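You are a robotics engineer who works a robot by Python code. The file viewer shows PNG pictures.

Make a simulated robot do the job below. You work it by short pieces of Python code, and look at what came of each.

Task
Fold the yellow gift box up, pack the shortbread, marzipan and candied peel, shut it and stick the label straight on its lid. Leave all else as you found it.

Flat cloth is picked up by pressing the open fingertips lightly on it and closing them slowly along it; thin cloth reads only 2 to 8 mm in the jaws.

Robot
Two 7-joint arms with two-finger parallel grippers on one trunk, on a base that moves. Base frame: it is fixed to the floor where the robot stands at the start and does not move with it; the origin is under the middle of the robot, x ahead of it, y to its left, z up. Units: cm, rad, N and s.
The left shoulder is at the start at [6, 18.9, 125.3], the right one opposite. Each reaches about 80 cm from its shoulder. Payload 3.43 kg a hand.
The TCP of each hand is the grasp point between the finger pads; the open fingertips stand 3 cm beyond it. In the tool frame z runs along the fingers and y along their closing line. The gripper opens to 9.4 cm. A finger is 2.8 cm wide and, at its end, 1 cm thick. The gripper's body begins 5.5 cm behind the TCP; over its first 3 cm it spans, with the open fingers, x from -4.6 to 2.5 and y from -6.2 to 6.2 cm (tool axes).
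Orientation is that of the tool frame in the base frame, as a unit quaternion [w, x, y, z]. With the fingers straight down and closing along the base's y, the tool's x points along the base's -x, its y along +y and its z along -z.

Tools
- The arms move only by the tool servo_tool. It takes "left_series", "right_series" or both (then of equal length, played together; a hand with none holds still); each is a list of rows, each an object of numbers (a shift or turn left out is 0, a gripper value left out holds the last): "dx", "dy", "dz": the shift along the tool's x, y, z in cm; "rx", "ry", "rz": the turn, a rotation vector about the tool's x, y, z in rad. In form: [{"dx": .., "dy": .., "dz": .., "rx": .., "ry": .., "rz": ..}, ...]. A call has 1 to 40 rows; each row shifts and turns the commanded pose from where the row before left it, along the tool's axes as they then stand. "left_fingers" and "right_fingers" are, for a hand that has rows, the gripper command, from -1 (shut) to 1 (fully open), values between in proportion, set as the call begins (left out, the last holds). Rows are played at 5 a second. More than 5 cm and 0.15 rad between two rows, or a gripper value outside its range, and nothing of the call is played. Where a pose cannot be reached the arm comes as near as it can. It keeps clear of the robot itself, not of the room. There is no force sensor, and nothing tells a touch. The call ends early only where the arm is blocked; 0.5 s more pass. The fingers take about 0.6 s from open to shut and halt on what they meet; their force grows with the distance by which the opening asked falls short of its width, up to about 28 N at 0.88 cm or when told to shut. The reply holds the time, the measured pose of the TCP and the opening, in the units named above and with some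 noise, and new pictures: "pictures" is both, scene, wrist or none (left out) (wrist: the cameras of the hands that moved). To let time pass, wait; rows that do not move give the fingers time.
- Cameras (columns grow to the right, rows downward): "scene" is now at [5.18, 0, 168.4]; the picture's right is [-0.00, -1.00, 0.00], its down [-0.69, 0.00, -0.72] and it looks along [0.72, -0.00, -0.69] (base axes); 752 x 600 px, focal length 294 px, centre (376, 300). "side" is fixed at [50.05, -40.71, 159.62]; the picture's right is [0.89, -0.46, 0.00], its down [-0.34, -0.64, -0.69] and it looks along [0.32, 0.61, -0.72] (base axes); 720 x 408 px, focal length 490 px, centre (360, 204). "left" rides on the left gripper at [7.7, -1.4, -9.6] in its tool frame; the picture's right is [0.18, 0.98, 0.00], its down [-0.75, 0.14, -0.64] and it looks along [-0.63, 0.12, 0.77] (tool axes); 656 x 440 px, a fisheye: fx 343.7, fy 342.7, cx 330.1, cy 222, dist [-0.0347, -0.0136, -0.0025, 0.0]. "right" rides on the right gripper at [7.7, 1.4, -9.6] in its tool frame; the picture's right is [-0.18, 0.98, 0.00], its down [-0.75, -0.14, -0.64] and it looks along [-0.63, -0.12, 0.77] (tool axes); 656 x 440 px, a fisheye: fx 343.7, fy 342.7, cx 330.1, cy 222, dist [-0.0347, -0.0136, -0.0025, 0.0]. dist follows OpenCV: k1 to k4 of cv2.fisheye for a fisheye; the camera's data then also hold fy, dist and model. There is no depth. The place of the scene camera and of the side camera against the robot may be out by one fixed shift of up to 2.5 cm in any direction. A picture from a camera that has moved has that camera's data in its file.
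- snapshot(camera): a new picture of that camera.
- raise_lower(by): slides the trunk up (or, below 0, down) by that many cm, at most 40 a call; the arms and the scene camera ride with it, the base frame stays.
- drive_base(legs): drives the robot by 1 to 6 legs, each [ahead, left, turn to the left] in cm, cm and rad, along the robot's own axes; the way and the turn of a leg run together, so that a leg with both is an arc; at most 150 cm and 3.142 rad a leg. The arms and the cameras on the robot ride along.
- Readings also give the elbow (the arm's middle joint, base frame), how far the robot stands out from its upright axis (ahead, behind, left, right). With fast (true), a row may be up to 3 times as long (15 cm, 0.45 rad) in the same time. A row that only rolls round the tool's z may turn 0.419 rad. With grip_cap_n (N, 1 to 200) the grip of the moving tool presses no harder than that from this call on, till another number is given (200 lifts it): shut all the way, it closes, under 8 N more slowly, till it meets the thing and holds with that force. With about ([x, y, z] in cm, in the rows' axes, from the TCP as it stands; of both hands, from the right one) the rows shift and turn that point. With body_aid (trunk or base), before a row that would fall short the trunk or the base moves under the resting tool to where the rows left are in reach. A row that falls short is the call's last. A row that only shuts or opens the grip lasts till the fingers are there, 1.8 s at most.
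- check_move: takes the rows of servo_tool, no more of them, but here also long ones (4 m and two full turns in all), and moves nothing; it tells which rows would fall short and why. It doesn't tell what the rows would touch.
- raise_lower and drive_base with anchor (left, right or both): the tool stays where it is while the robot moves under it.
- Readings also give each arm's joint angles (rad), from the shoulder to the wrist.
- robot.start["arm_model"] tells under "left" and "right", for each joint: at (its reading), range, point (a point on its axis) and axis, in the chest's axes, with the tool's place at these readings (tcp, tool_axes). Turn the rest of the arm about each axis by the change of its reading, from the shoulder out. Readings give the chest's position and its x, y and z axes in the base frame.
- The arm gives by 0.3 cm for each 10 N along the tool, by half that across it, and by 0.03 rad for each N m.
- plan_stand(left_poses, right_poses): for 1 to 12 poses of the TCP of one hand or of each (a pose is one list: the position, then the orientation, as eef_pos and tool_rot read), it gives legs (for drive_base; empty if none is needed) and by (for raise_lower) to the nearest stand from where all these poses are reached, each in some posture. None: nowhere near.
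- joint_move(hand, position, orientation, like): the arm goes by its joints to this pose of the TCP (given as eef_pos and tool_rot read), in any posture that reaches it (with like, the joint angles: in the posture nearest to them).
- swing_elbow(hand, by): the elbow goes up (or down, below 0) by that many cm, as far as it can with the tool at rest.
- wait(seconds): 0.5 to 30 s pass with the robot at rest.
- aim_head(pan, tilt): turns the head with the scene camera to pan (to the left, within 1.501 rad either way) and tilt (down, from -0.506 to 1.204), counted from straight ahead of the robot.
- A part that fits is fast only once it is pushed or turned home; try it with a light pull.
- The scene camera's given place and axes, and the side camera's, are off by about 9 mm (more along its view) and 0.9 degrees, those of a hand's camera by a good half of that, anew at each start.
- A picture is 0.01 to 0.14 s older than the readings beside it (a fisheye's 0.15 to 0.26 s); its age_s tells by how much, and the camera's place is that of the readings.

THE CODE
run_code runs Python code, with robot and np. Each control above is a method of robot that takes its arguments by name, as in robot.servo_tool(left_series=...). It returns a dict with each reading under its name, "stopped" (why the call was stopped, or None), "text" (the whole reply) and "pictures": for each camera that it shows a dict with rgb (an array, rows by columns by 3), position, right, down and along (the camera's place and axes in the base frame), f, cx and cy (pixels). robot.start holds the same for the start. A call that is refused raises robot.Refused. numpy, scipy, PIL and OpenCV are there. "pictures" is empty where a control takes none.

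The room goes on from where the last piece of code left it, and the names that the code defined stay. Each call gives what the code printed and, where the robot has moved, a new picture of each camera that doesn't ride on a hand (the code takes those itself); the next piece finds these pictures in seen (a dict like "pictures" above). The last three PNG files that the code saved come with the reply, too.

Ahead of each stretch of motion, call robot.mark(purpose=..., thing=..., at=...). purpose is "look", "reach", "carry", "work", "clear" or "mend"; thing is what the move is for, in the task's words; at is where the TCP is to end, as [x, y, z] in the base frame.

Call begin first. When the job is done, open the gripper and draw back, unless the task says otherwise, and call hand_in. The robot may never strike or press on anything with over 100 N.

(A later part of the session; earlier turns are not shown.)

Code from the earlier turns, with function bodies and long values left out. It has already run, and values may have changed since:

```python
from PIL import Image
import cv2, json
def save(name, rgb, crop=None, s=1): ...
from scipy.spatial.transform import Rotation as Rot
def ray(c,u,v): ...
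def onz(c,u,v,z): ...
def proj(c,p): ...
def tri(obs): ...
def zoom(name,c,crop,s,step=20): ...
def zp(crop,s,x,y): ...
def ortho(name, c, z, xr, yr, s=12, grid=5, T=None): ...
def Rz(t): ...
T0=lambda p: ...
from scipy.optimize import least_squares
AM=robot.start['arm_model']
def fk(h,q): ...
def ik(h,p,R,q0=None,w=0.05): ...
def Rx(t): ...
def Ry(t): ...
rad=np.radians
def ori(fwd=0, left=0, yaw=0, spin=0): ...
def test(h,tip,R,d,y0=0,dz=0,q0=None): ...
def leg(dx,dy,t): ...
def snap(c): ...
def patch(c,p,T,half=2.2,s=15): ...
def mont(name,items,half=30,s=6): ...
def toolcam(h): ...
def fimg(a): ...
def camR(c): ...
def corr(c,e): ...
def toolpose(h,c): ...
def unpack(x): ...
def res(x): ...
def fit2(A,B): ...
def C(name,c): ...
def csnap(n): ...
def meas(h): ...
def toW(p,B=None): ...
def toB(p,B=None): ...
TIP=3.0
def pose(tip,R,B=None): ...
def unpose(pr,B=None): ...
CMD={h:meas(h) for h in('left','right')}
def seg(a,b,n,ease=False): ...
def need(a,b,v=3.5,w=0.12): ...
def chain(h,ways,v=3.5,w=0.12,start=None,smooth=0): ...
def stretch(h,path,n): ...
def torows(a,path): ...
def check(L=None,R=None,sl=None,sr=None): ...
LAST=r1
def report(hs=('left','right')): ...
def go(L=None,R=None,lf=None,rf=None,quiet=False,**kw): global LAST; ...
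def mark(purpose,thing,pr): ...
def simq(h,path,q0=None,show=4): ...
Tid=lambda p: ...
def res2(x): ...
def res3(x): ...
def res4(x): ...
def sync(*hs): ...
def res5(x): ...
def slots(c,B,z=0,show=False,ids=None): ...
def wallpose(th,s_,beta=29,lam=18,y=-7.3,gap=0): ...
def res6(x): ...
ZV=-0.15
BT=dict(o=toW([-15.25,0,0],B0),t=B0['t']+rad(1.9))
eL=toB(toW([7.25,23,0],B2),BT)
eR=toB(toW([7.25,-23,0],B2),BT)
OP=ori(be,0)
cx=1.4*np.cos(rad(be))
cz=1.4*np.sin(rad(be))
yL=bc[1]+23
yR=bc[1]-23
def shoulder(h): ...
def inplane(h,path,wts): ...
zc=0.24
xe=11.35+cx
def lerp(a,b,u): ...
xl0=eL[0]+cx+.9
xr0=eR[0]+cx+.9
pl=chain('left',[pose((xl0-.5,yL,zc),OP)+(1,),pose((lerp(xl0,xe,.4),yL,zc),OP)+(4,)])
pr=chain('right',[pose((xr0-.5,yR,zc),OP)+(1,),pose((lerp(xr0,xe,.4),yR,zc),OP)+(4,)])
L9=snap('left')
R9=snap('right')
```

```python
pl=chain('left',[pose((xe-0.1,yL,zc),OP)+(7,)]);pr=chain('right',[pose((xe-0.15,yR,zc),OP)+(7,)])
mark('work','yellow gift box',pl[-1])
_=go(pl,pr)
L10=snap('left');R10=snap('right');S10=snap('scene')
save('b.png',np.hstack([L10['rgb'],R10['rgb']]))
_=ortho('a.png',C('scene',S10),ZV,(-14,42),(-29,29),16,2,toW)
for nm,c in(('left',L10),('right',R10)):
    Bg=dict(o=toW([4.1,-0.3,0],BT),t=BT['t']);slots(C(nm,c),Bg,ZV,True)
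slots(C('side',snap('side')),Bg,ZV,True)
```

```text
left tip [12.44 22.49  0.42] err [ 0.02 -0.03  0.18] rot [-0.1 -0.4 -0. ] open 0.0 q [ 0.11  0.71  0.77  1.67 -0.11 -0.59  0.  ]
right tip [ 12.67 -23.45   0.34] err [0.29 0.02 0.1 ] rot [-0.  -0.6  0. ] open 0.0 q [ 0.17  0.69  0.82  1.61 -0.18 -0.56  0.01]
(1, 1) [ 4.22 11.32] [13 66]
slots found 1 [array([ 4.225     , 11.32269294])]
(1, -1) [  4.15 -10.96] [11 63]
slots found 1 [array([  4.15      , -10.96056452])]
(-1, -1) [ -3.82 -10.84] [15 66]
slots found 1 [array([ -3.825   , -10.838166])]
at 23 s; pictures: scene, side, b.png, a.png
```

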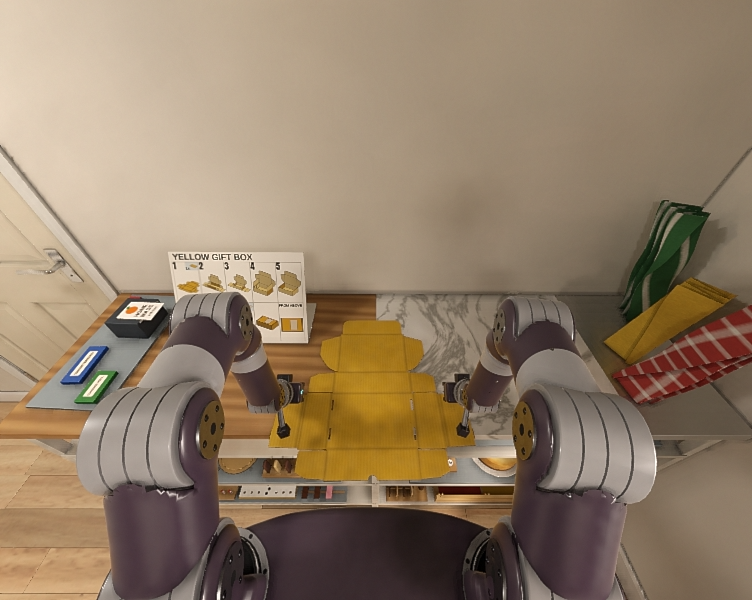

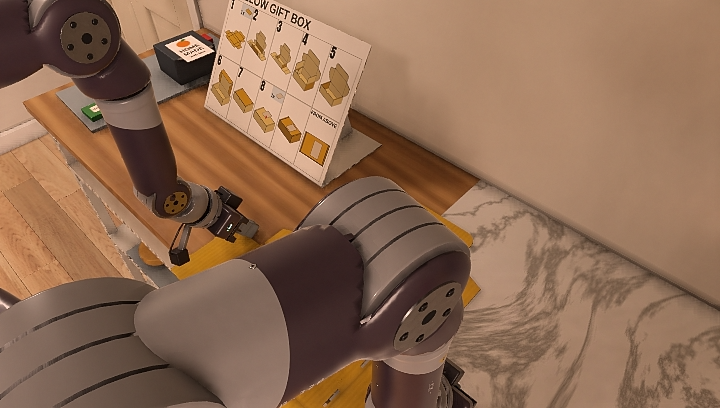

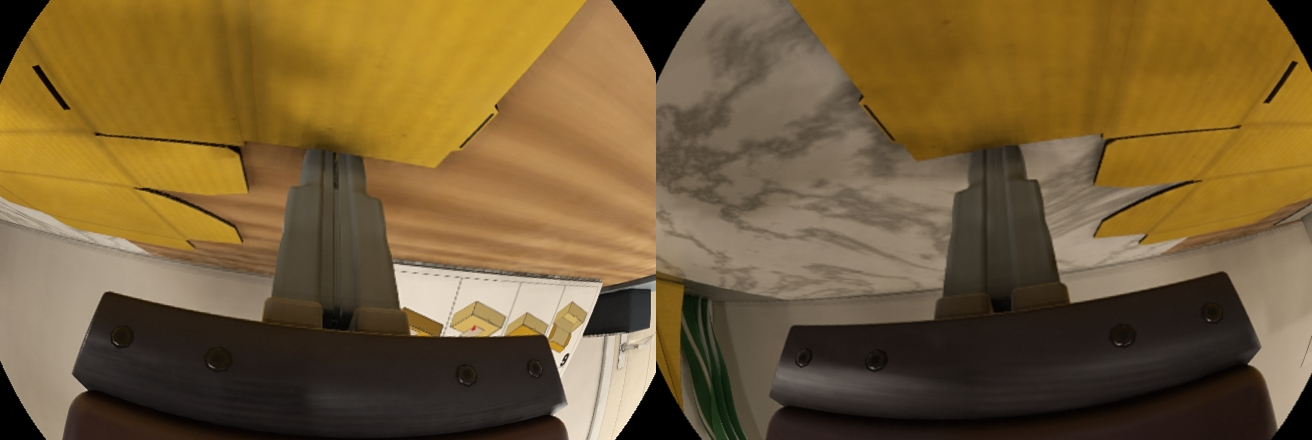

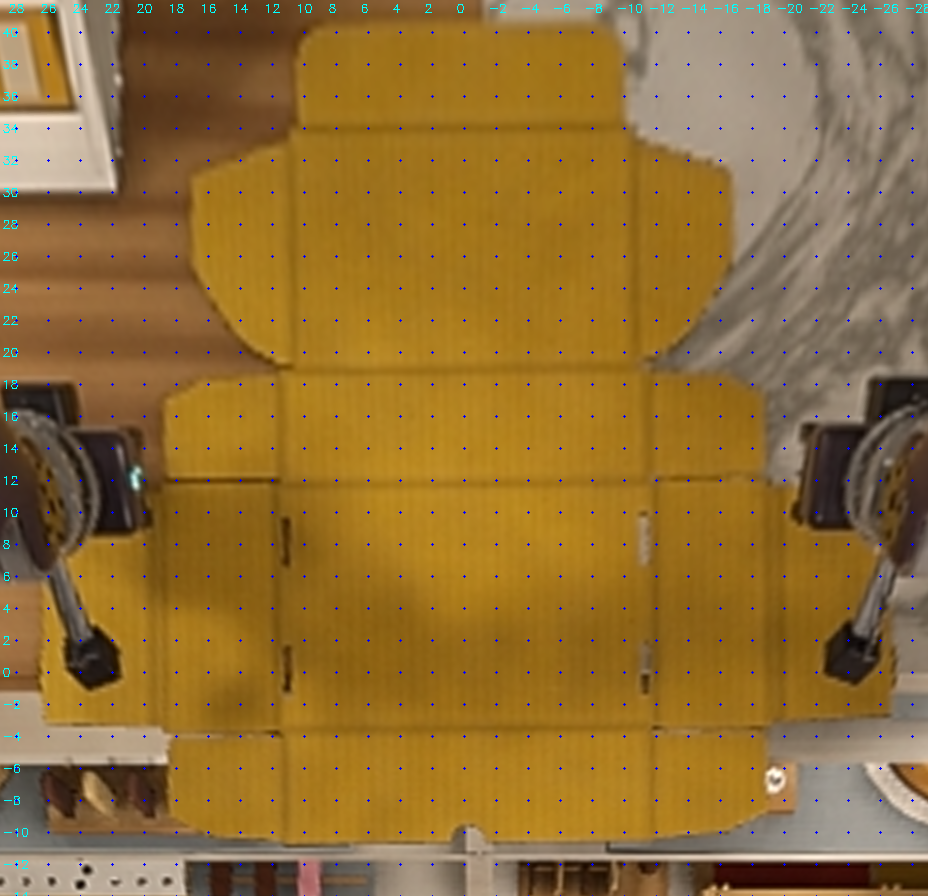

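```python
B3=dict(o=toW([4.27,-0.1,0],BT),t=BT['t']+rad(0.25));BOX=B3
tl=unpose(CMD['left'])[0];tr=unpose(CMD['right'])[0]
OS=ori(22,0);OR=ori(0,52)
pl=chain('left',[pose(tl+[0.6,0,2.2],OP)+(1,),pose((-3,9,3.5),ori(25,0)),pose((-5.9,4.5,1.6),OS),pose((-5.9,4.5,0.4),OS)+(2,)],smooth=1)
pr=chain('right',[pose(tr+[0.8,0,2.2],OP)+(1,),pose((13,-21.5,4),ori(24,28)),pose((16.3,-18.5,1.8),OR)],smooth=1)
n=max(len(pl),len(pr));pl=stretch('left',pl,n);pr=stretch('right',pr,n)
simq('left',pl,show=4);simq('right',pr,show=4)
t=check(pl+[pose((-5.8,4.5,-0.6),OS),pose((0,4.5,0.2),ori(35,0))],pr+[pose((16.3,-11,1.3),OR),pose((4,-10,10),OR)])
```

```text
3 [-0.14  0.55  0.8   1.86  0.13 -0.57  0.02] 0.0 0.0 dq 0.09 wrist [ 32.  15. -13.]
7 [-0.55  0.53  0.79  1.95  0.44 -0.52  0.13] 0.0 0.0 dq 0.10 wrist [ 27.   6. -13.]
10 [-0.65  0.6   0.79  1.89  0.49 -0.5   0.18] 0.0 0.0 dq 0.02 wrist [ 26.   4. -15.]
3 [ 0.29  0.88  0.36  1.7  -1.19 -0.45  0.87] 0.0 0.0 dq 0.34 wrist [ 42. -30. -14.]
7 [ 0.35  1.25  0.02  1.37 -2.1  -0.84  1.86] 0.0 0.0 dq 0.21 wrist [ 50. -35. -16.]
10 [ 0.35  1.73 -0.17  0.71 -2.29 -1.38  2.38] 0.0 0.0 dq 0.30 wrist [ 57. -37. -21.]
every row is in reach
at 23 s; pictures: scene, side
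```

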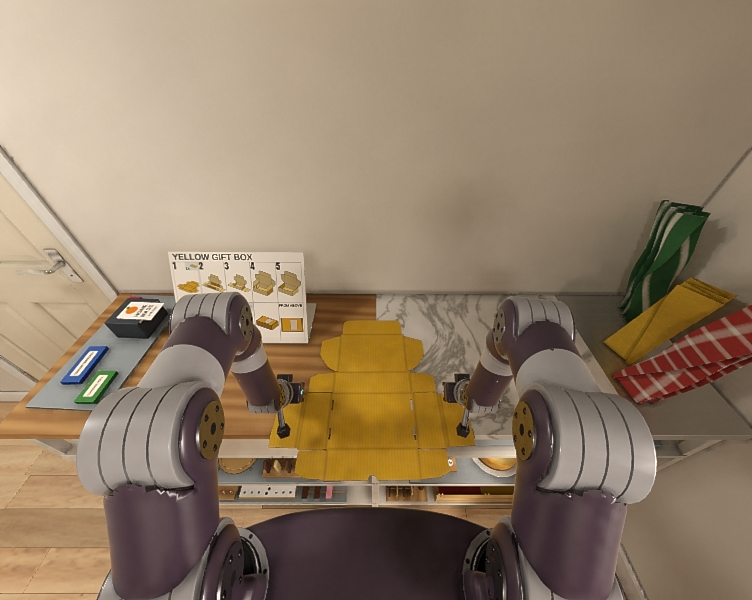

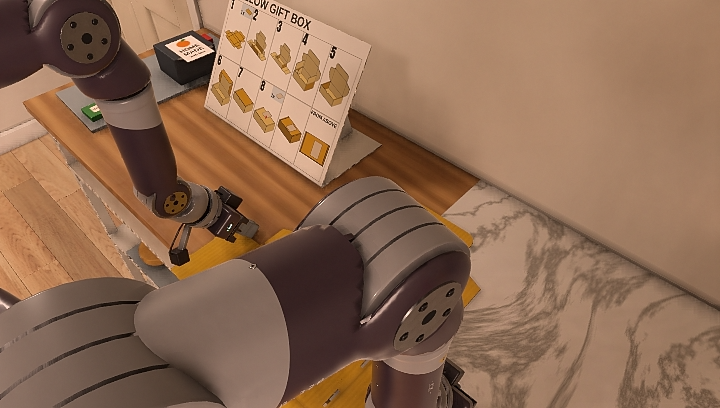

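```python
def gcmd(w): return float(np.clip(w/9.41*2-1,-1,1))
pl2=chain('left',[pose((-5.85,4.5,0.1),OS)+(1,),pose((-5.75,4.5,-0.55),OS)+(4,)],start=pl[-1])
mark('work','yellow gift box',pl2[-1])
_=go(pl+pl2,pr,lf=gcmd(4.6))
L11=snap('left');R11=snap('right')
save('b.png',L11['rgb'],None,1.2);save('c.png',R11['rgb'],None,1.6)
```

```text
left tip [-5.91  4.39 -0.54] err [-0.16 -0.11  0.01] rot [0.1 0.1 0.1] open 4.62 q [-0.65  0.62  0.82  1.85  0.49 -0.5   0.19]
right tip [ 16.56 -18.57   1.89] err [ 0.26 -0.07  0.09] rot [-0.1 -0.2  0.1] open 0.0 q [ 0.34  1.74 -0.19  0.72 -2.29 -1.38  2.39]
at 28 s; pictures: scene, side, b.png, c.png
```

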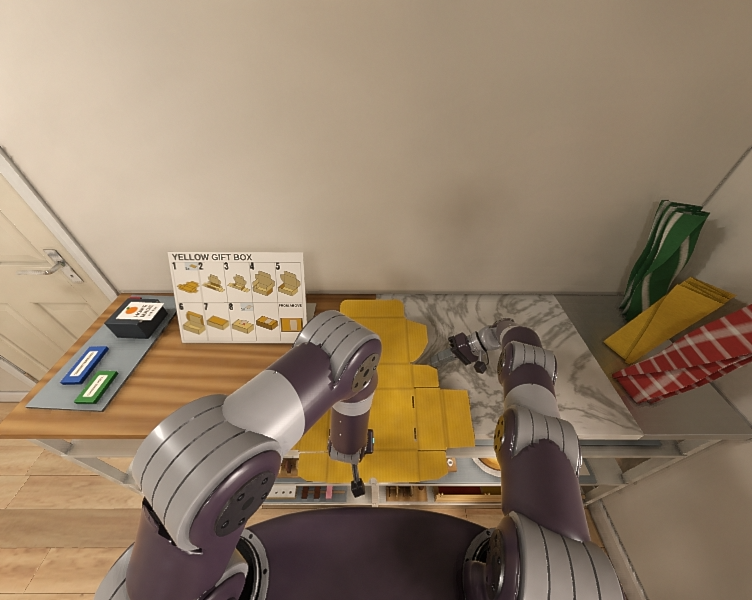

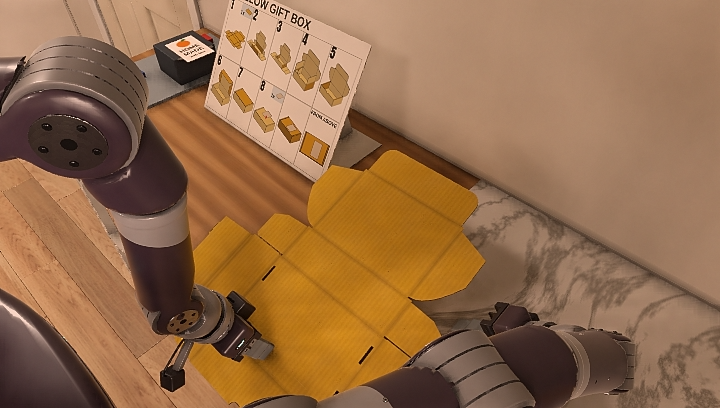

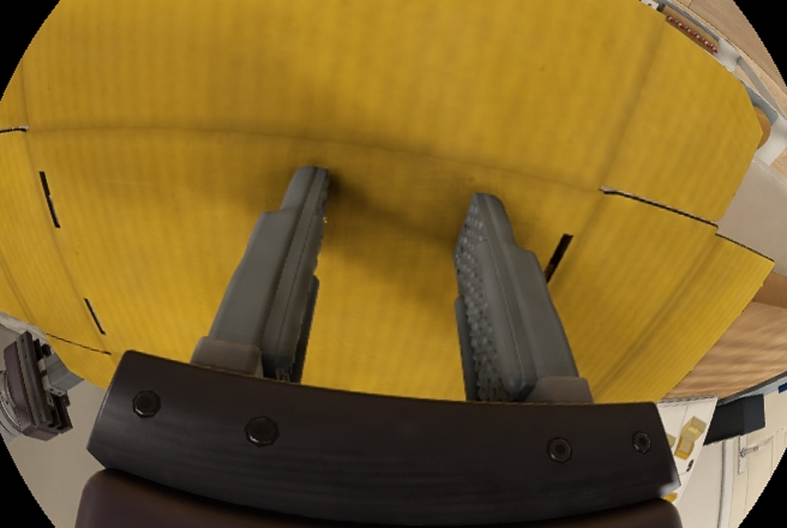

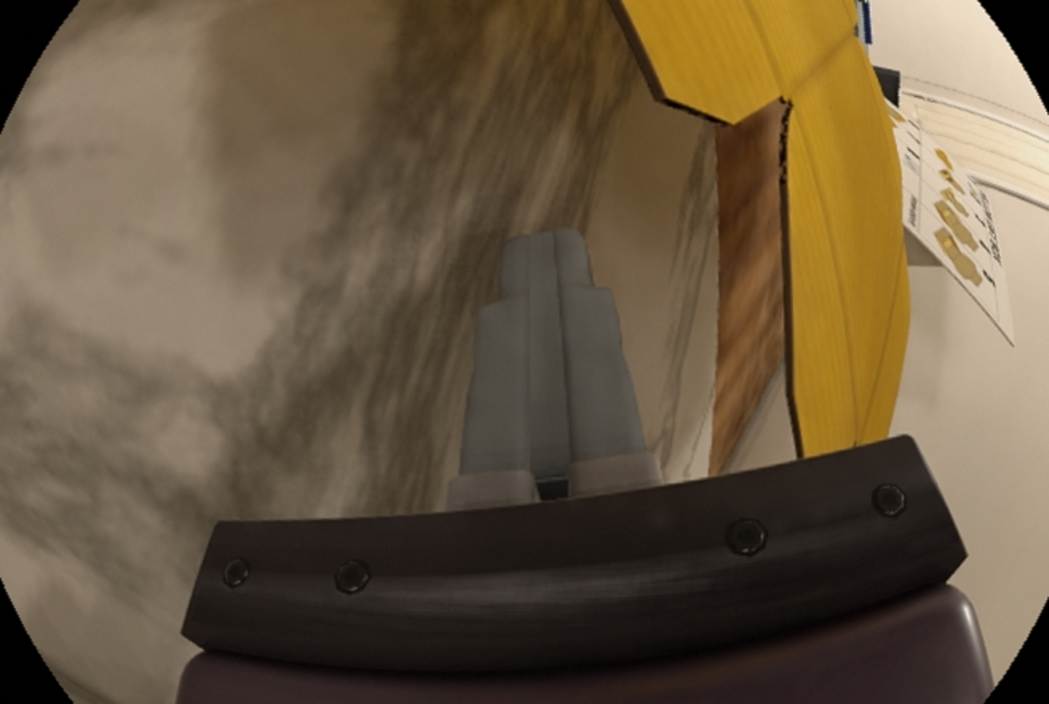

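```python
PAN={'base':(None,None,[(-7.6,-11.6),(7.6,-11.6),(7.6,11.6),(-7.6,11.6)]),
 'front':('base',('x',-7.6),[(-7.6,-11.3),(-14.65,-11.3),(-14.65,-1.1),(-13.6,0),(-14.65,1.1),(-14.65,11.3),(-7.6,11.3)]),
 'back':('base',('x',7.6),[(7.6,-11.3),(14.65,-11.3),(14.65,11.3),(7.6,11.3)]),
 'lid':('back',('x',14.65),[(14.65,-10.6),(29.4,-10.6),(29.4,10.6),(14.65,10.6)]),
 'tuck':('lid',('x',29.4),[(29.4,-10.2),(34.3,-10.2),(35.4,-9.7),(35.9,-8.6),(35.9,8.6),(35.4,9.7),(34.3,10.2),(29.4,10.2)])}
for sg,n in((1,'L'),(-1,'R')):
    m=lambda l_,sx=1:[(sx*x,sg*y) for x,y in l_]
    ear=[(7.9,11.3),(7.9,18.55),(12.9,18.55),(14.1,16.2),(14.4,11.3)]
    PAN['ef'+n]=('front',('y',11.3*sg),m(ear,-1));PAN['eb'+n]=('back',('y',11.3*sg),m(ear))
    PAN['flap'+n]=('lid',('y',10.6*sg),m([(14.8,10.6),(15.3,12.3),(17,14.1),(19,15.6),(21.2,16.8),(26.6,16.8),(28.7,10.7)]))
    PAN['out'+n]=('base',('y',11.6*sg),m([(-7.7,11.6),(-7.7,18.7),(7.7,18.7),(7.7,11.6)]))
    PAN['top'+n]=('out'+n,('y',18.7*sg),m([(-7.4,18.7),(-7.4,19.35),(7.4,19.35),(7.4,18.7)]))
    PAN['in'+n]=('top'+n,('y',19.35*sg),m([(-7.4,19.35),(-7.1,26.35),(7.1,26.35),(7.4,19.35)]))
def pT(n,A):
    par,hg,_=PAN[n]
    if par is None:
        pv=np.array([A.get('pivot',-4.27),0,0]);R=Ry(-rad(A.get('tilt',0)))@Rx(rad(A.get('roll',0)));Z=Rz(rad(A.get('yaw',0)))
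        return Z@R,Z@(pv-R@pv)+[A.get('x',0),A.get('y',0),ZV+A.get('z',0)]
    R0,t0=pT(par,A);a=rad(A.get(n,0))*np.sign(hg[1])
    if hg[0]=='x': R=Ry(-a);p=np.array([hg[1],0,0])
    else: R=Rx(a);p=np.array([0,hg[1],0])
    return R0@R,R0@(p-R@p)+t0
def P3(n,xy,A):
    R,t=pT(n,A);xy=np.asarray(xy,float);return np.concatenate([xy,np.zeros(xy.shape[:-1]+(1,))],-1)@R.T+t
def over(name,c,A,s=1.5,crop=None,only=None,B=None):
    a=np.asarray(c['rgb']).astype(np.uint8);crop=crop or (0,0,a.shape[1],a.shape[0])
    a=cv2.resize(a[crop[1]:crop[3],crop[0]:crop[2]],None,fx=s,fy=s,interpolation=cv2.INTER_CUBIC)
    for n,(_,_,poly) in PAN.items():
        if only and n not in only: continue
        poly=np.array(poly+poly[:1],float);pts_=np.concatenate([np.linspace(poly[i],poly[i+1],max(2,int(np.linalg.norm(poly[i+1]-poly[i])/0.35))) for i in range(len(poly)-1)])
        W=toW(P3(n,pts_,A),B);ok_=(W-c['position'])@c['along']>0.5
        for u,v in (proj(c,W[ok_])+.5-crop[:2])*s:
            if abs(u)<5000 and abs(v)<5000: cv2.circle(a,(int(u),int(v)),1,(0,90,255),-1)
    if name: Image.fromarray(a).save(name)
    return a
def fitA(A,free,ob,prior=None):
    def f(x):
        A2=dict(A,**dict(zip(free,x)));o=[]
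        for c,n,xy,uv in ob:
            W=toW(P3(n,xy,A2));o+=list(proj(c,W)-uv)
        o+=[(x[i]-A.get(k,0))*(0.5 if k in'xyz' else 0.02) for i,k in enumerate(free)]
        return np.array(o)
    r_=least_squares(f,[A.get(k,0) for k in free],loss='soft_l1',f_scale=2)
    A2=dict(A,**{k:round(float(v),2) for k,v in zip(free,r_.x)});print({k:A2[k] for k in free},'res',r_.fun[:2*len(ob)].round(0));return A2
D=C('side',seen['side']);Rr=C('right',R11);Lr=C('left',L11)
ob=[(D,'flapR',(26.6,-16.8),(485,261)),(D,'lid',(14.65,-10.6),(410,299)),(D,'lid',(14.65,10.6),(310,226)),(D,'flapL',(26.6,16.8),(331,165)),(D,'base',(4,-11.08),(367,355)),(D,'base',(4,11.08),(268.5,274)),(D,'inL',(7.1,26.35),(225,216)),(D,'lid',(29.4,-10.6),(461,226)),
(Rr,'ebR',(12.9,-18.55),(664/1.6,97/1.6)),(Rr,'lid',(14.7,-10.7),(790/1.6,100/1.6)),(Lr,'base',(-7.75,11.4),(603/1.2,190/1.2)),(Lr,'base',(-7.75,-11.4),(28/1.2,129/1.2)),(Lr,'base',(-4,-11.08),(50/1.2,199/1.2))]
A=fitA({'tilt':18},['x','y','yaw','tilt','back','lid'],ob)
for xy in((14.65,-10.6),(19,-10.6),(22,-10.6),(29.4,-10.6)): print(xy,P3('lid',xy,A).round(1))
over('a.png',D,A,2,(170,130,560,408));_=over('b.png',Rr,A,1.2)
```

```text
{'x': -0.41, 'y': -0.09, 'yaw': 0.84, 'tilt': 18.79, 'back': 0.93, 'lid': -3.11} res [-0. -0. -4. -2.  0.  2. -1. -1. -1. -0. -1. -1. -0. -1.  1.  1. -0. -1.
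 -1. -4. -3.  1. -1.  4. -0.  5.]
(14.65, -10.6) [ 13.3 -10.5   6.1]
(19, -10.6) [ 17.5 -10.4   7.3]
(22, -10.6) [ 20.4 -10.4   8.2]
(29.4, -10.6) [ 27.5 -10.3  10.3]
at 28 s; pictures: a.png, b.png
```

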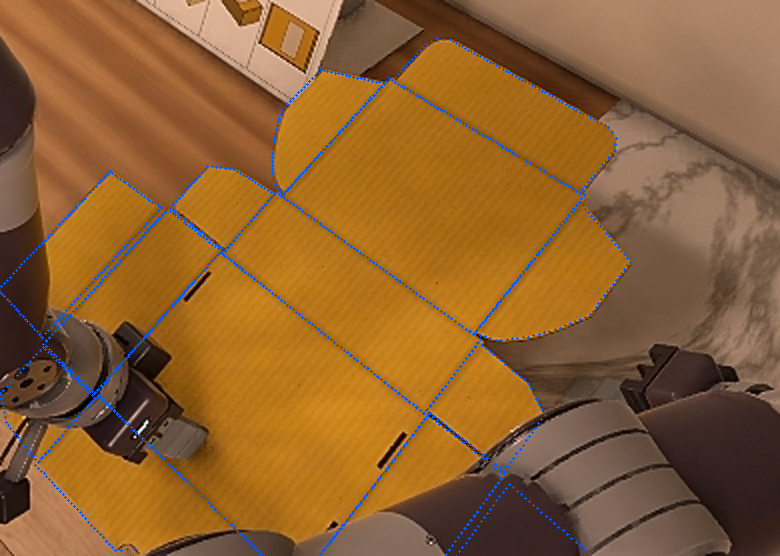

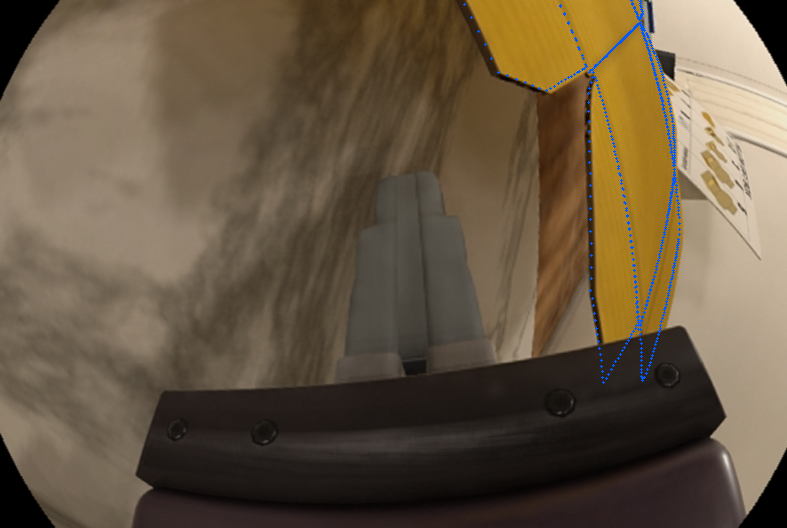

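```python
sync('left','right')
pr=chain('right',[pose((16.4,-12.9,1.25),OR)+(3,)])
mark('reach','yellow gift box',pr[-1]);_=go(R=pr,quiet=True)
OH=ori(38,0)
pl=chain('left',[pose((-5.9,4.4,0.0),OS)+(2,),pose((-5.7,4.3,1.4),OS)+(2,)])
_=go(pl,quiet=True)
pl=chain('left',[pose((-3,3.8,2.4),ori(30,0))+(2,),pose((-0.3,3.5,1.8),OH)+(2,),pose((-0.3,3.5,0.0),OH)+(4,)])
mark('work','yellow gift box',pl[-1]);_=go(pl,lf=1)
L12=snap('left');R12=snap('right')
A={'back':20};b=slots(C('left',L12),B3,ZV,True);slots(C('side',snap('side')),B3,ZV,True)
over('b.png',C('left',L12),A,1.2);_=over('c.png',C('right',R12),A,1.2)
```

```text
left tip [-0.21  3.52  0.83] err [0.09 0.02 0.83] rot [ 0.  -1.4  0.3] open 9.34 q [-0.68  0.7   0.85  1.76  0.59 -0.82  0.14]
right tip [ 16.44 -12.71   1.12] err [ 0.04  0.19 -0.13] rot [-0.3 -0.1 -0. ] open 0.0 q [ 0.24  1.65 -0.13  0.88 -2.21 -1.24  2.33]
(1, -1) [  5.42 -11.5 ] [14 64]
slots found 1 [array([  5.425   , -11.499606])]
(1, 1) [ 3.45 11.68] [15 63]
slots found 1 [array([ 3.45      , 11.67542125])]
at 32 s; pictures: scene, side, b.png, c.png
```

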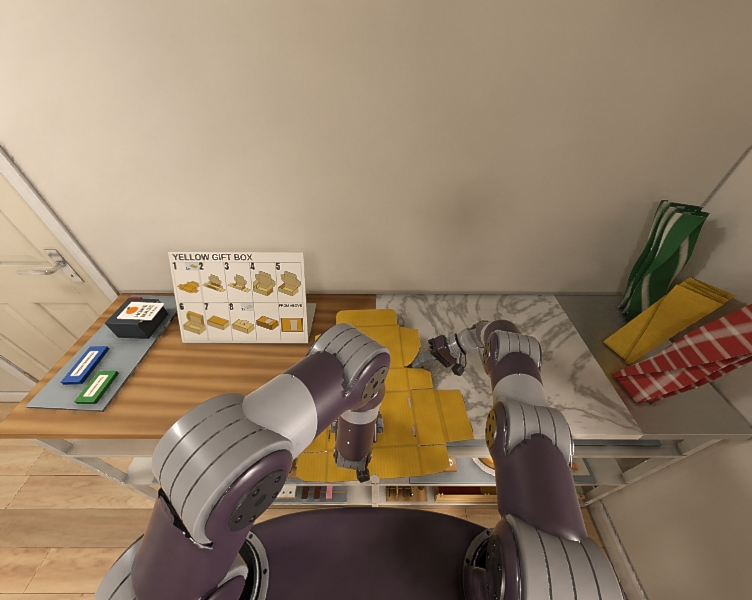

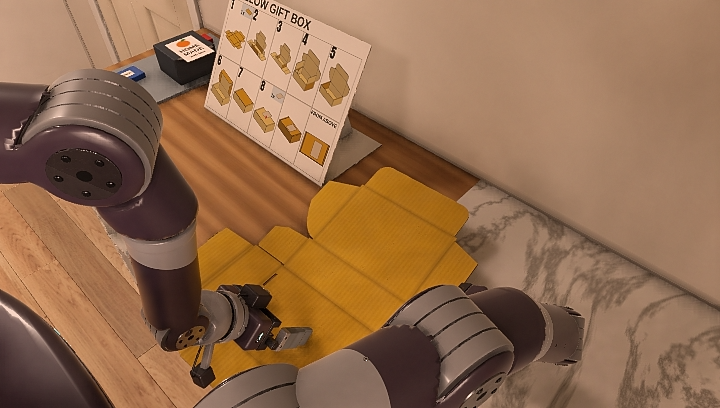

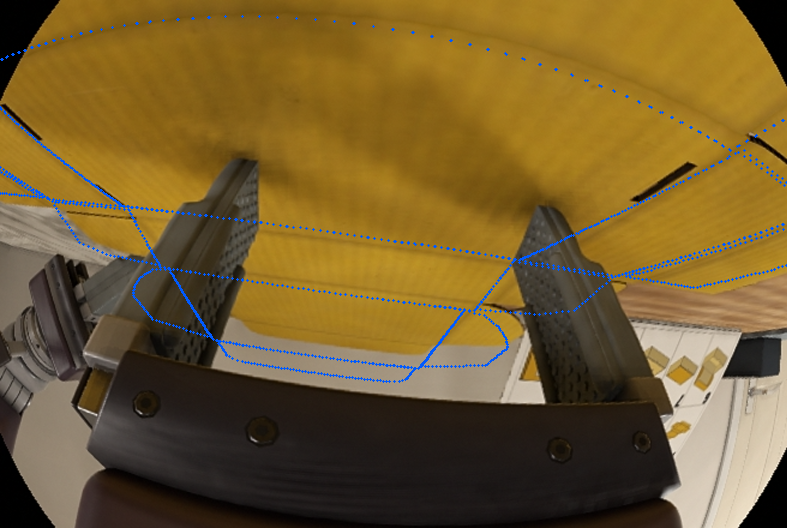

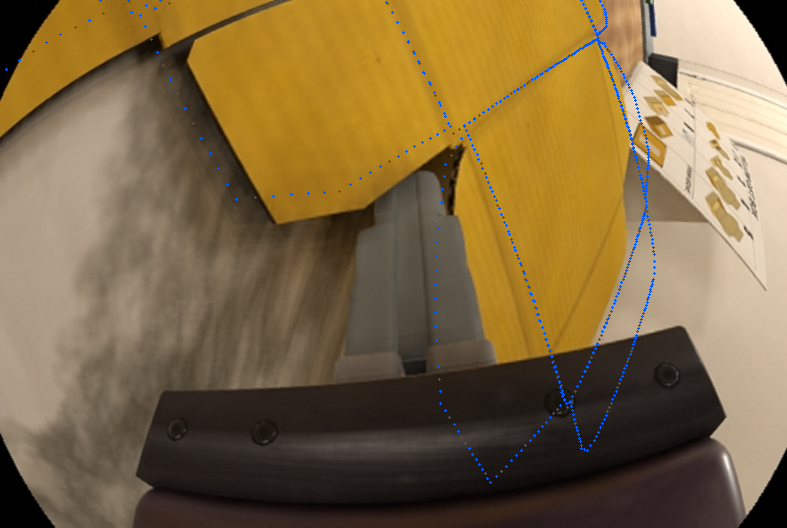

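```python
D=C('side',snap('side'));Rr=C('right',R12);Lr=C('left',L12)
zoom('a.png',D,(180,150,500,390),4)
zoom('b.png',R12,(100,0,440,240),3.5)
zoom('c.png',L12,(0,60,656,320),2)
```

```text
at 32 s; pictures: a.png, b.png, c.png
```

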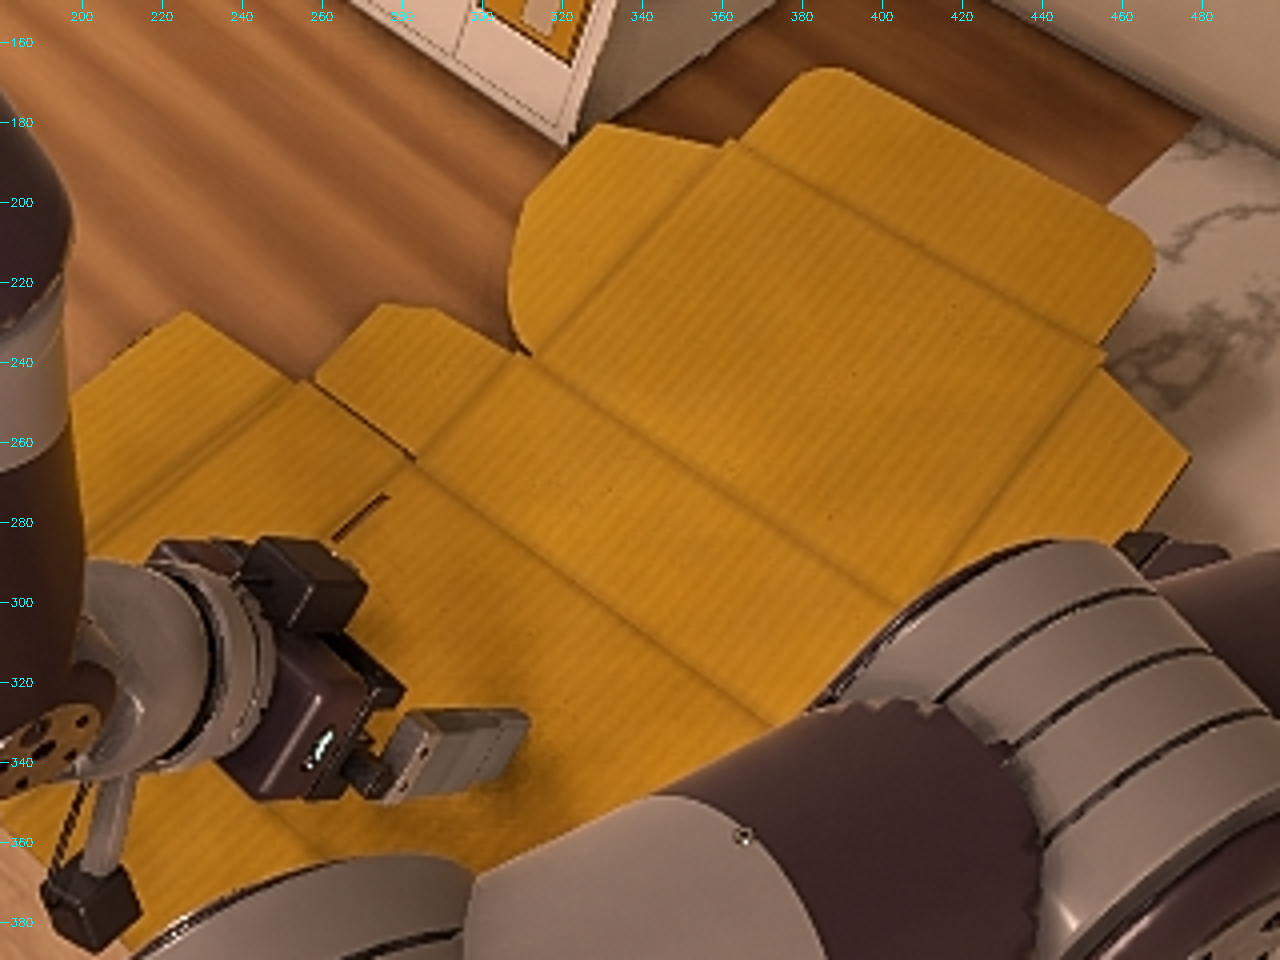

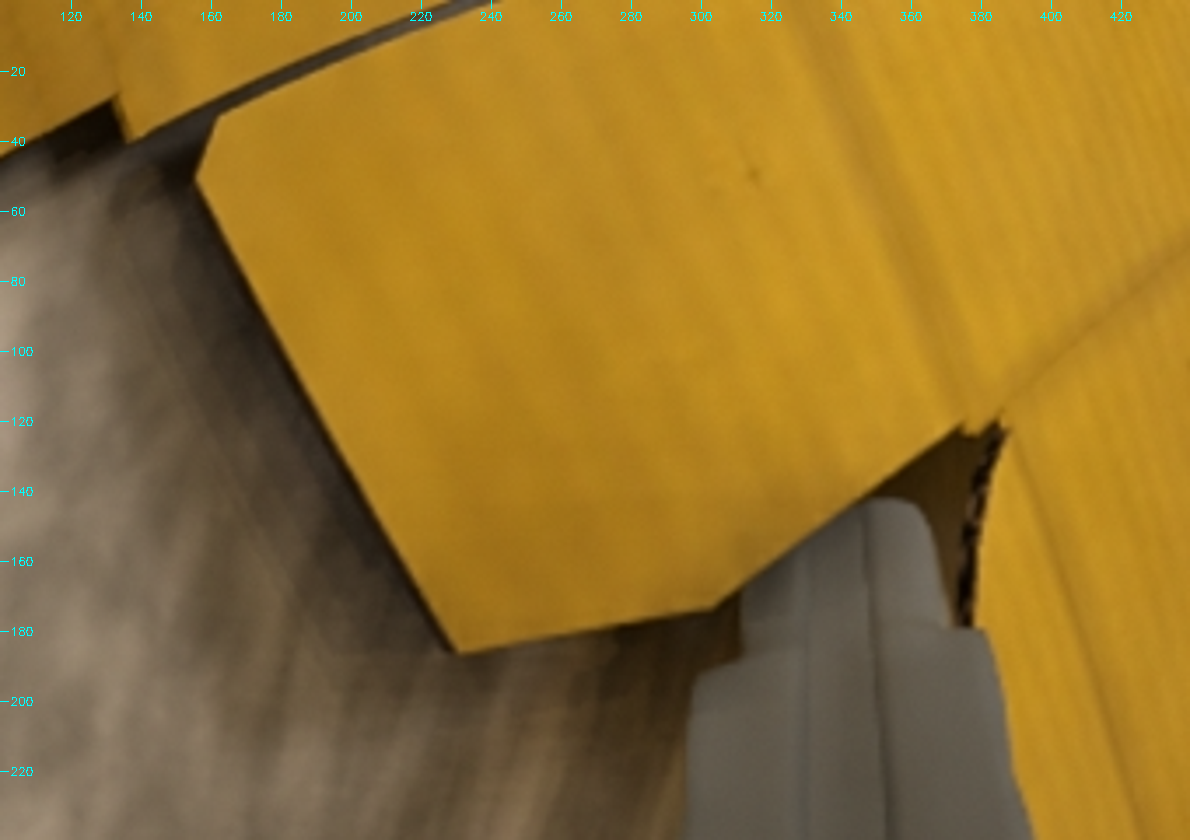

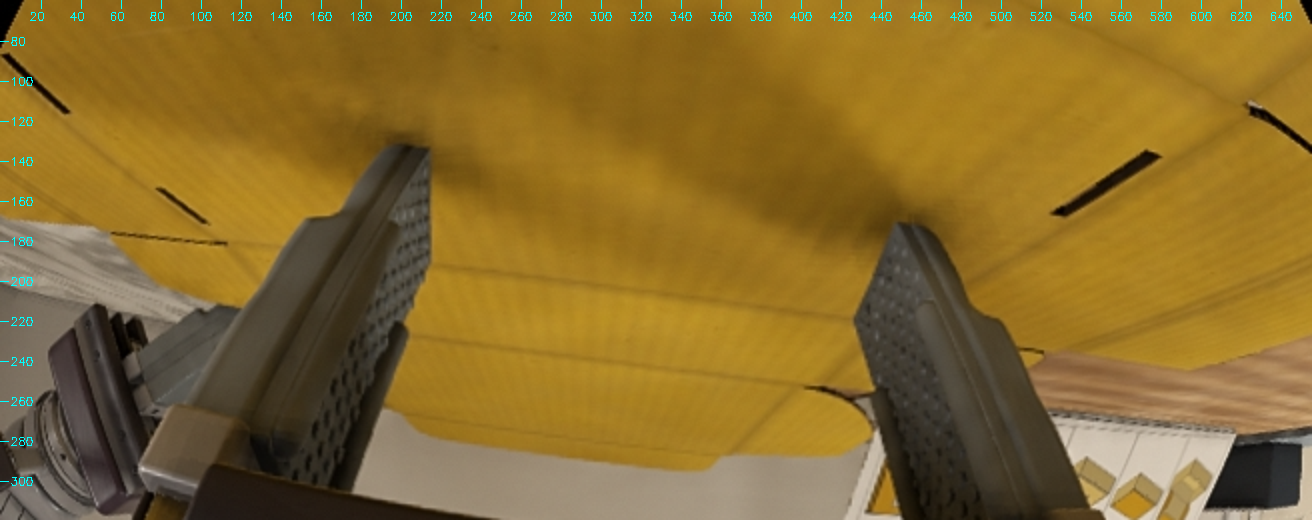

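```python
za=lambda x,y:zp((180,150),4,x,y);zb=lambda x,y:zp((100,0),3.5,x,y);zc_=lambda x,y:zp((0,60),2,x,y)
ob=[(D,'flapR',(26.6,-16.8),za(1190,458)),(D,'lid',(29.4,-10.6),za(1106,356)),(D,'lid',(29.4,10.6),za(730,140)),(D,'flapL',(26.6,16.8),za(600,124)),(D,'lid',(14.65,10.6),za(531,356)),(D,'base',(7.7,11.4),za(415,459)),(D,'base',(4,11.08),za(361,517)),(D,'inL',(7.1,26.35),za(187,311)),(D,'ebL',(12.9,18.55),za(382,304)),
(Rr,'ebR',(12.9,-18.55),zb(457,653)),(Rr,'ebR',(14.1,-16.2),zb(712,607)),(Rr,'back',(14.5,-11.3),zb(964,430)),(Rr,'outR',(7.7,-18.7),zb(129,143)),
(Lr,'base',(-7.75,11.4),zc_(1246,106)),(Lr,'base',(-4,11.08),zc_(1110,181)),(Lr,'base',(-4,-11.08),zc_(34,85)),(Lr,'base',(4,-11.08),zc_(183,206)),(Lr,'base',(7.75,-11.4),zc_(227,243)),(Lr,'lid',(14.7,10.6),zc_(806,387)),(Lr,'inL',(7.1,26.35),zc_(1190,369))]
A=fitA({'tilt':2,'back':10},['x','y','z','yaw','tilt','roll','back','lid','flapR','ebR'],ob)
print(LAST['text'])
```

```text
{'x': -0.09, 'y': -0.07, 'z': 0.1, 'yaw': 3.94, 'tilt': 1.23, 'roll': 0.63, 'back': 10.66, 'lid': -1.22, 'flapR': 13.6, 'ebR': 2.29} res [ 1. -0. -0. -0. -1.  1. -1.  0. -1.  0. -0.  1. -1.  1. -2. -1. -1. -1.
  2.  1. -3.  1.  1. -5.  1. -3. -2. -1. -6.  3.  0.  0. -0. -2.  1. -2.
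 -3. -0.  1.  0.]
clock: 32.4
left_eef_pos: [56.59, -0.47, 91.48]
left_tool_rot: [0.331, -0.164, 0.927, 0.059]
left_opening: 9.34
left_joint angles: [-0.682, 0.696, 0.85, 1.759, 0.59, -0.815, 0.145]
left_elbow: [45.14, -5.34, 134.87]
right_eef_pos: [80.37, -11.79, 91.24]
right_tool_rot: [-0.075, -0.155, 0.887, 0.429]
right_opening: 0.0
right_joint angles: [0.241, 1.648, -0.131, 0.885, -2.208, -1.239, 2.334]
right_elbow: [64.55, -28.74, 121.66]
left joints allow a turn about the tool's z of: [3.142, -3.142]
trunk travel left (down, up): [-82.7, 16.3]
robot x, y, heading: [21.29, -15.99, 0.335]
stands out: [62.3, 26.2, 28.0, 37.5]
chest position: [21.39, -16.24, 125.4]
chest axes: [[0.9441, 0.3296, -0.0005], [-0.3296, 0.9441, 0.0006], [0.0007, -0.0004, 1.0]]
head pan, tilt: [-0.002, 0.764]
at 32 s; pictures: none, as the robot has not moved
```

```python
B4=dict(o=toW([-0.1,-0.07,0],B3),t=B3['t']+rad(3.9));BOX=B4
TIPPTS=np.array([[x,y,z] for x in(-1.3,1.3) for y,z in((-.6,0),(.6,0),(-1.05,-.45),(1.05,-.45))])
def backpose(th,r,y,R):
    t=rad(th);w=np.array([np.cos(t),0,np.sin(t)]);nin=np.array([-np.sin(t),0,np.cos(t)])
    sup=(TIPPTS@R.T@nin).max()
    return pose(np.array([7.6,y,-0.1])+r*w-(sup+0.12)*nin,R)
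def backpath(ths):
    return [backpose(t,np.interp(t,[10,40,110],[8.4,9.2,9.3]),np.interp(t,[15,35,65,100],[-13.5,-12.3,-11.6,-9.3]),ori(0,np.interp(t,[15,45],[52,60]),np.interp(t,[15,50],[-4,0]))) for t in ths]
print(unpose(CMD['right'])[0])
pr=backpath([20,27,35,43,52,60]);print([unpose(p)[0].round(1) for p in pr])
tl,Rl=unpose(CMD['left'],B3)
pl=[pose(tl+[0.12,0,0.25],Rl,B3)]
if 'every row' in check(R=pr+backpath([70,80,90,100,110,120])):
    mark('work','yellow gift box',pr[-1]);_=go(pl,pr)
    L13=snap('left');R13=snap('right');A={'back':60,'flapR':20}
    over('b.png',C('left',L13),A,1.2);over('c.png',C('right',R13),A,1.2);_=over('a.png',C('side',snap('side')),A,2,(130,80,560,408))
```

```text
[ 15.58915442 -13.92254159   1.25      ]
[array([ 16.3, -13.2,   1.4]), array([ 16.3, -12.8,   2.4]), array([ 16.1, -12.3,   3.6]), array([ 15.6, -12.1,   4.8]), array([ 14.7, -11.9,   6. ]), array([ 13.8, -11.7,   7. ])]
every row is in reach
left tip [0.19 3.64 1.11] err [0.03 0.08 0.86] rot [-0.3 -1.4  1.2] open 9.36 q [-0.68  0.69  0.84  1.76  0.61 -0.81  0.14]
right tip [ 13.83 -11.8    6.84] err [ 0.05 -0.09 -0.15] rot [-0.3  0.1 -0.3] open 0.0 q [ 0.24  1.5  -0.1   1.04 -2.14 -1.35  2.25]
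at 34 s; pictures: scene, side, b.png, c.png, a.png
```

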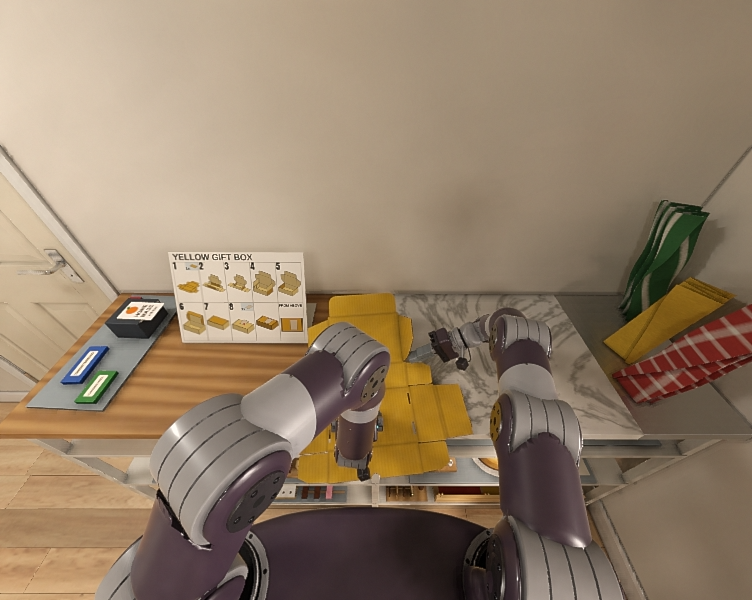

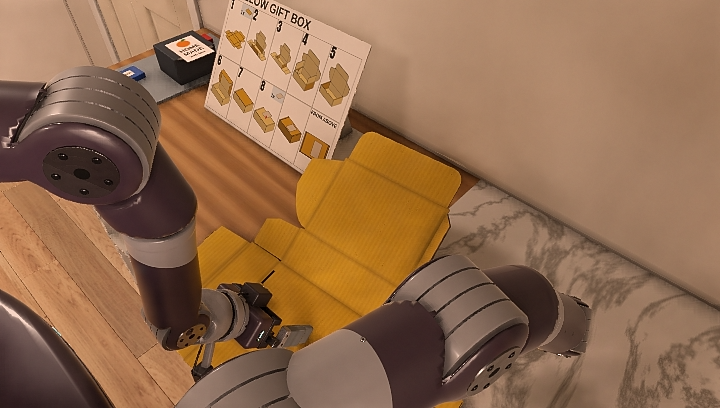

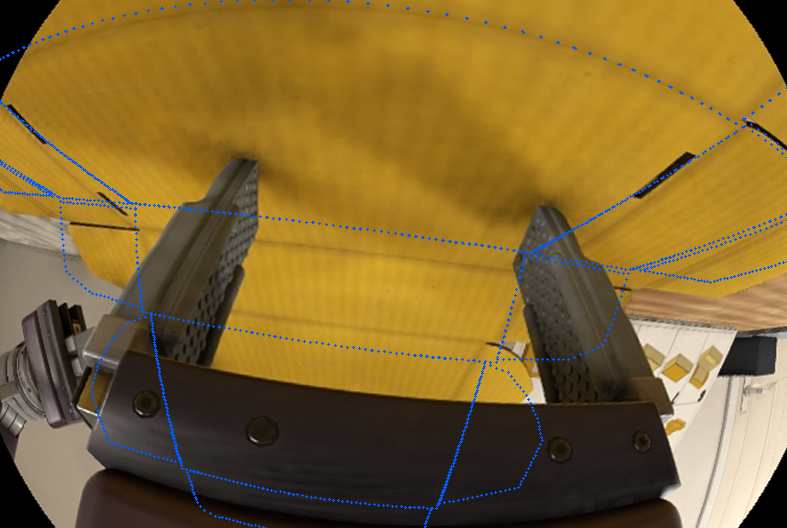

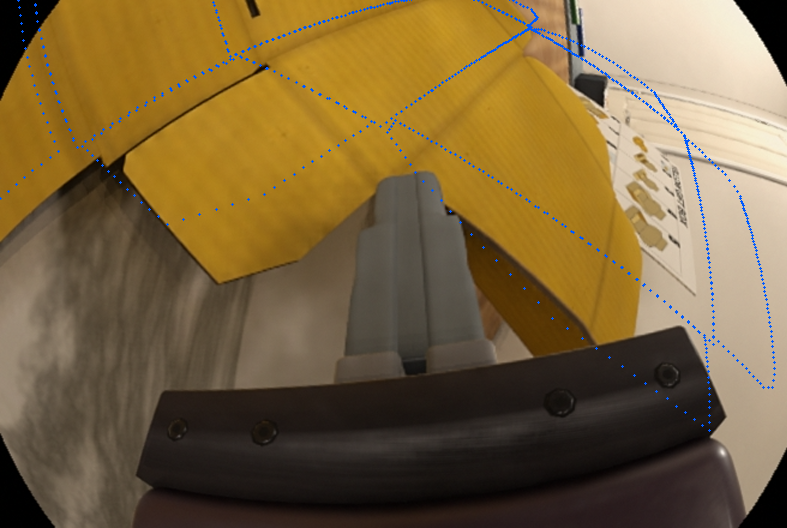

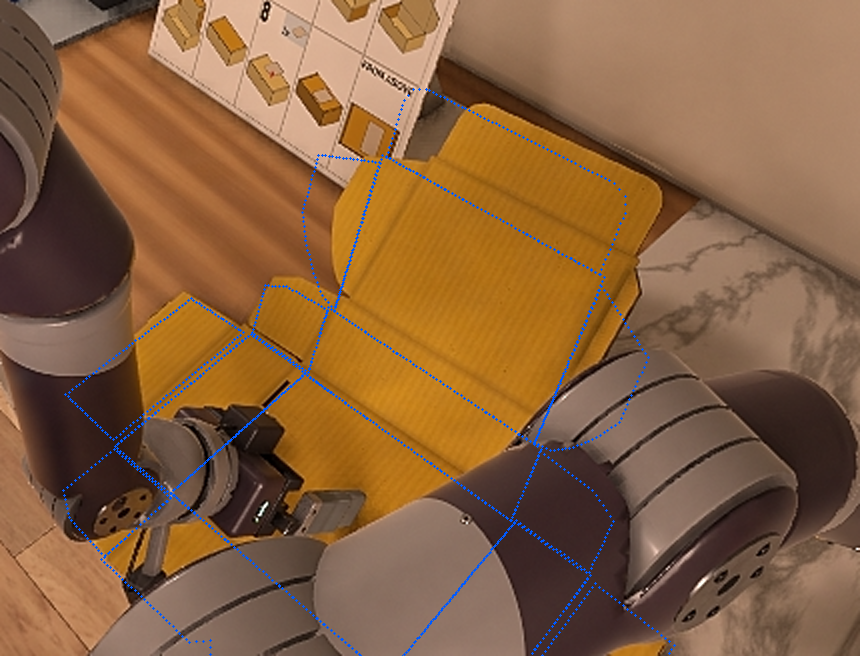

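```python
D=C('side',snap('side'));Rr=C('right',R13);Lr=C('left',L13)
zoom('a.png',D,(190,120,480,380),4)
zoom('b.png',R13,(60,0,560,320),2.5)
```

```text
at 34 s; pictures: a.png, b.png
```

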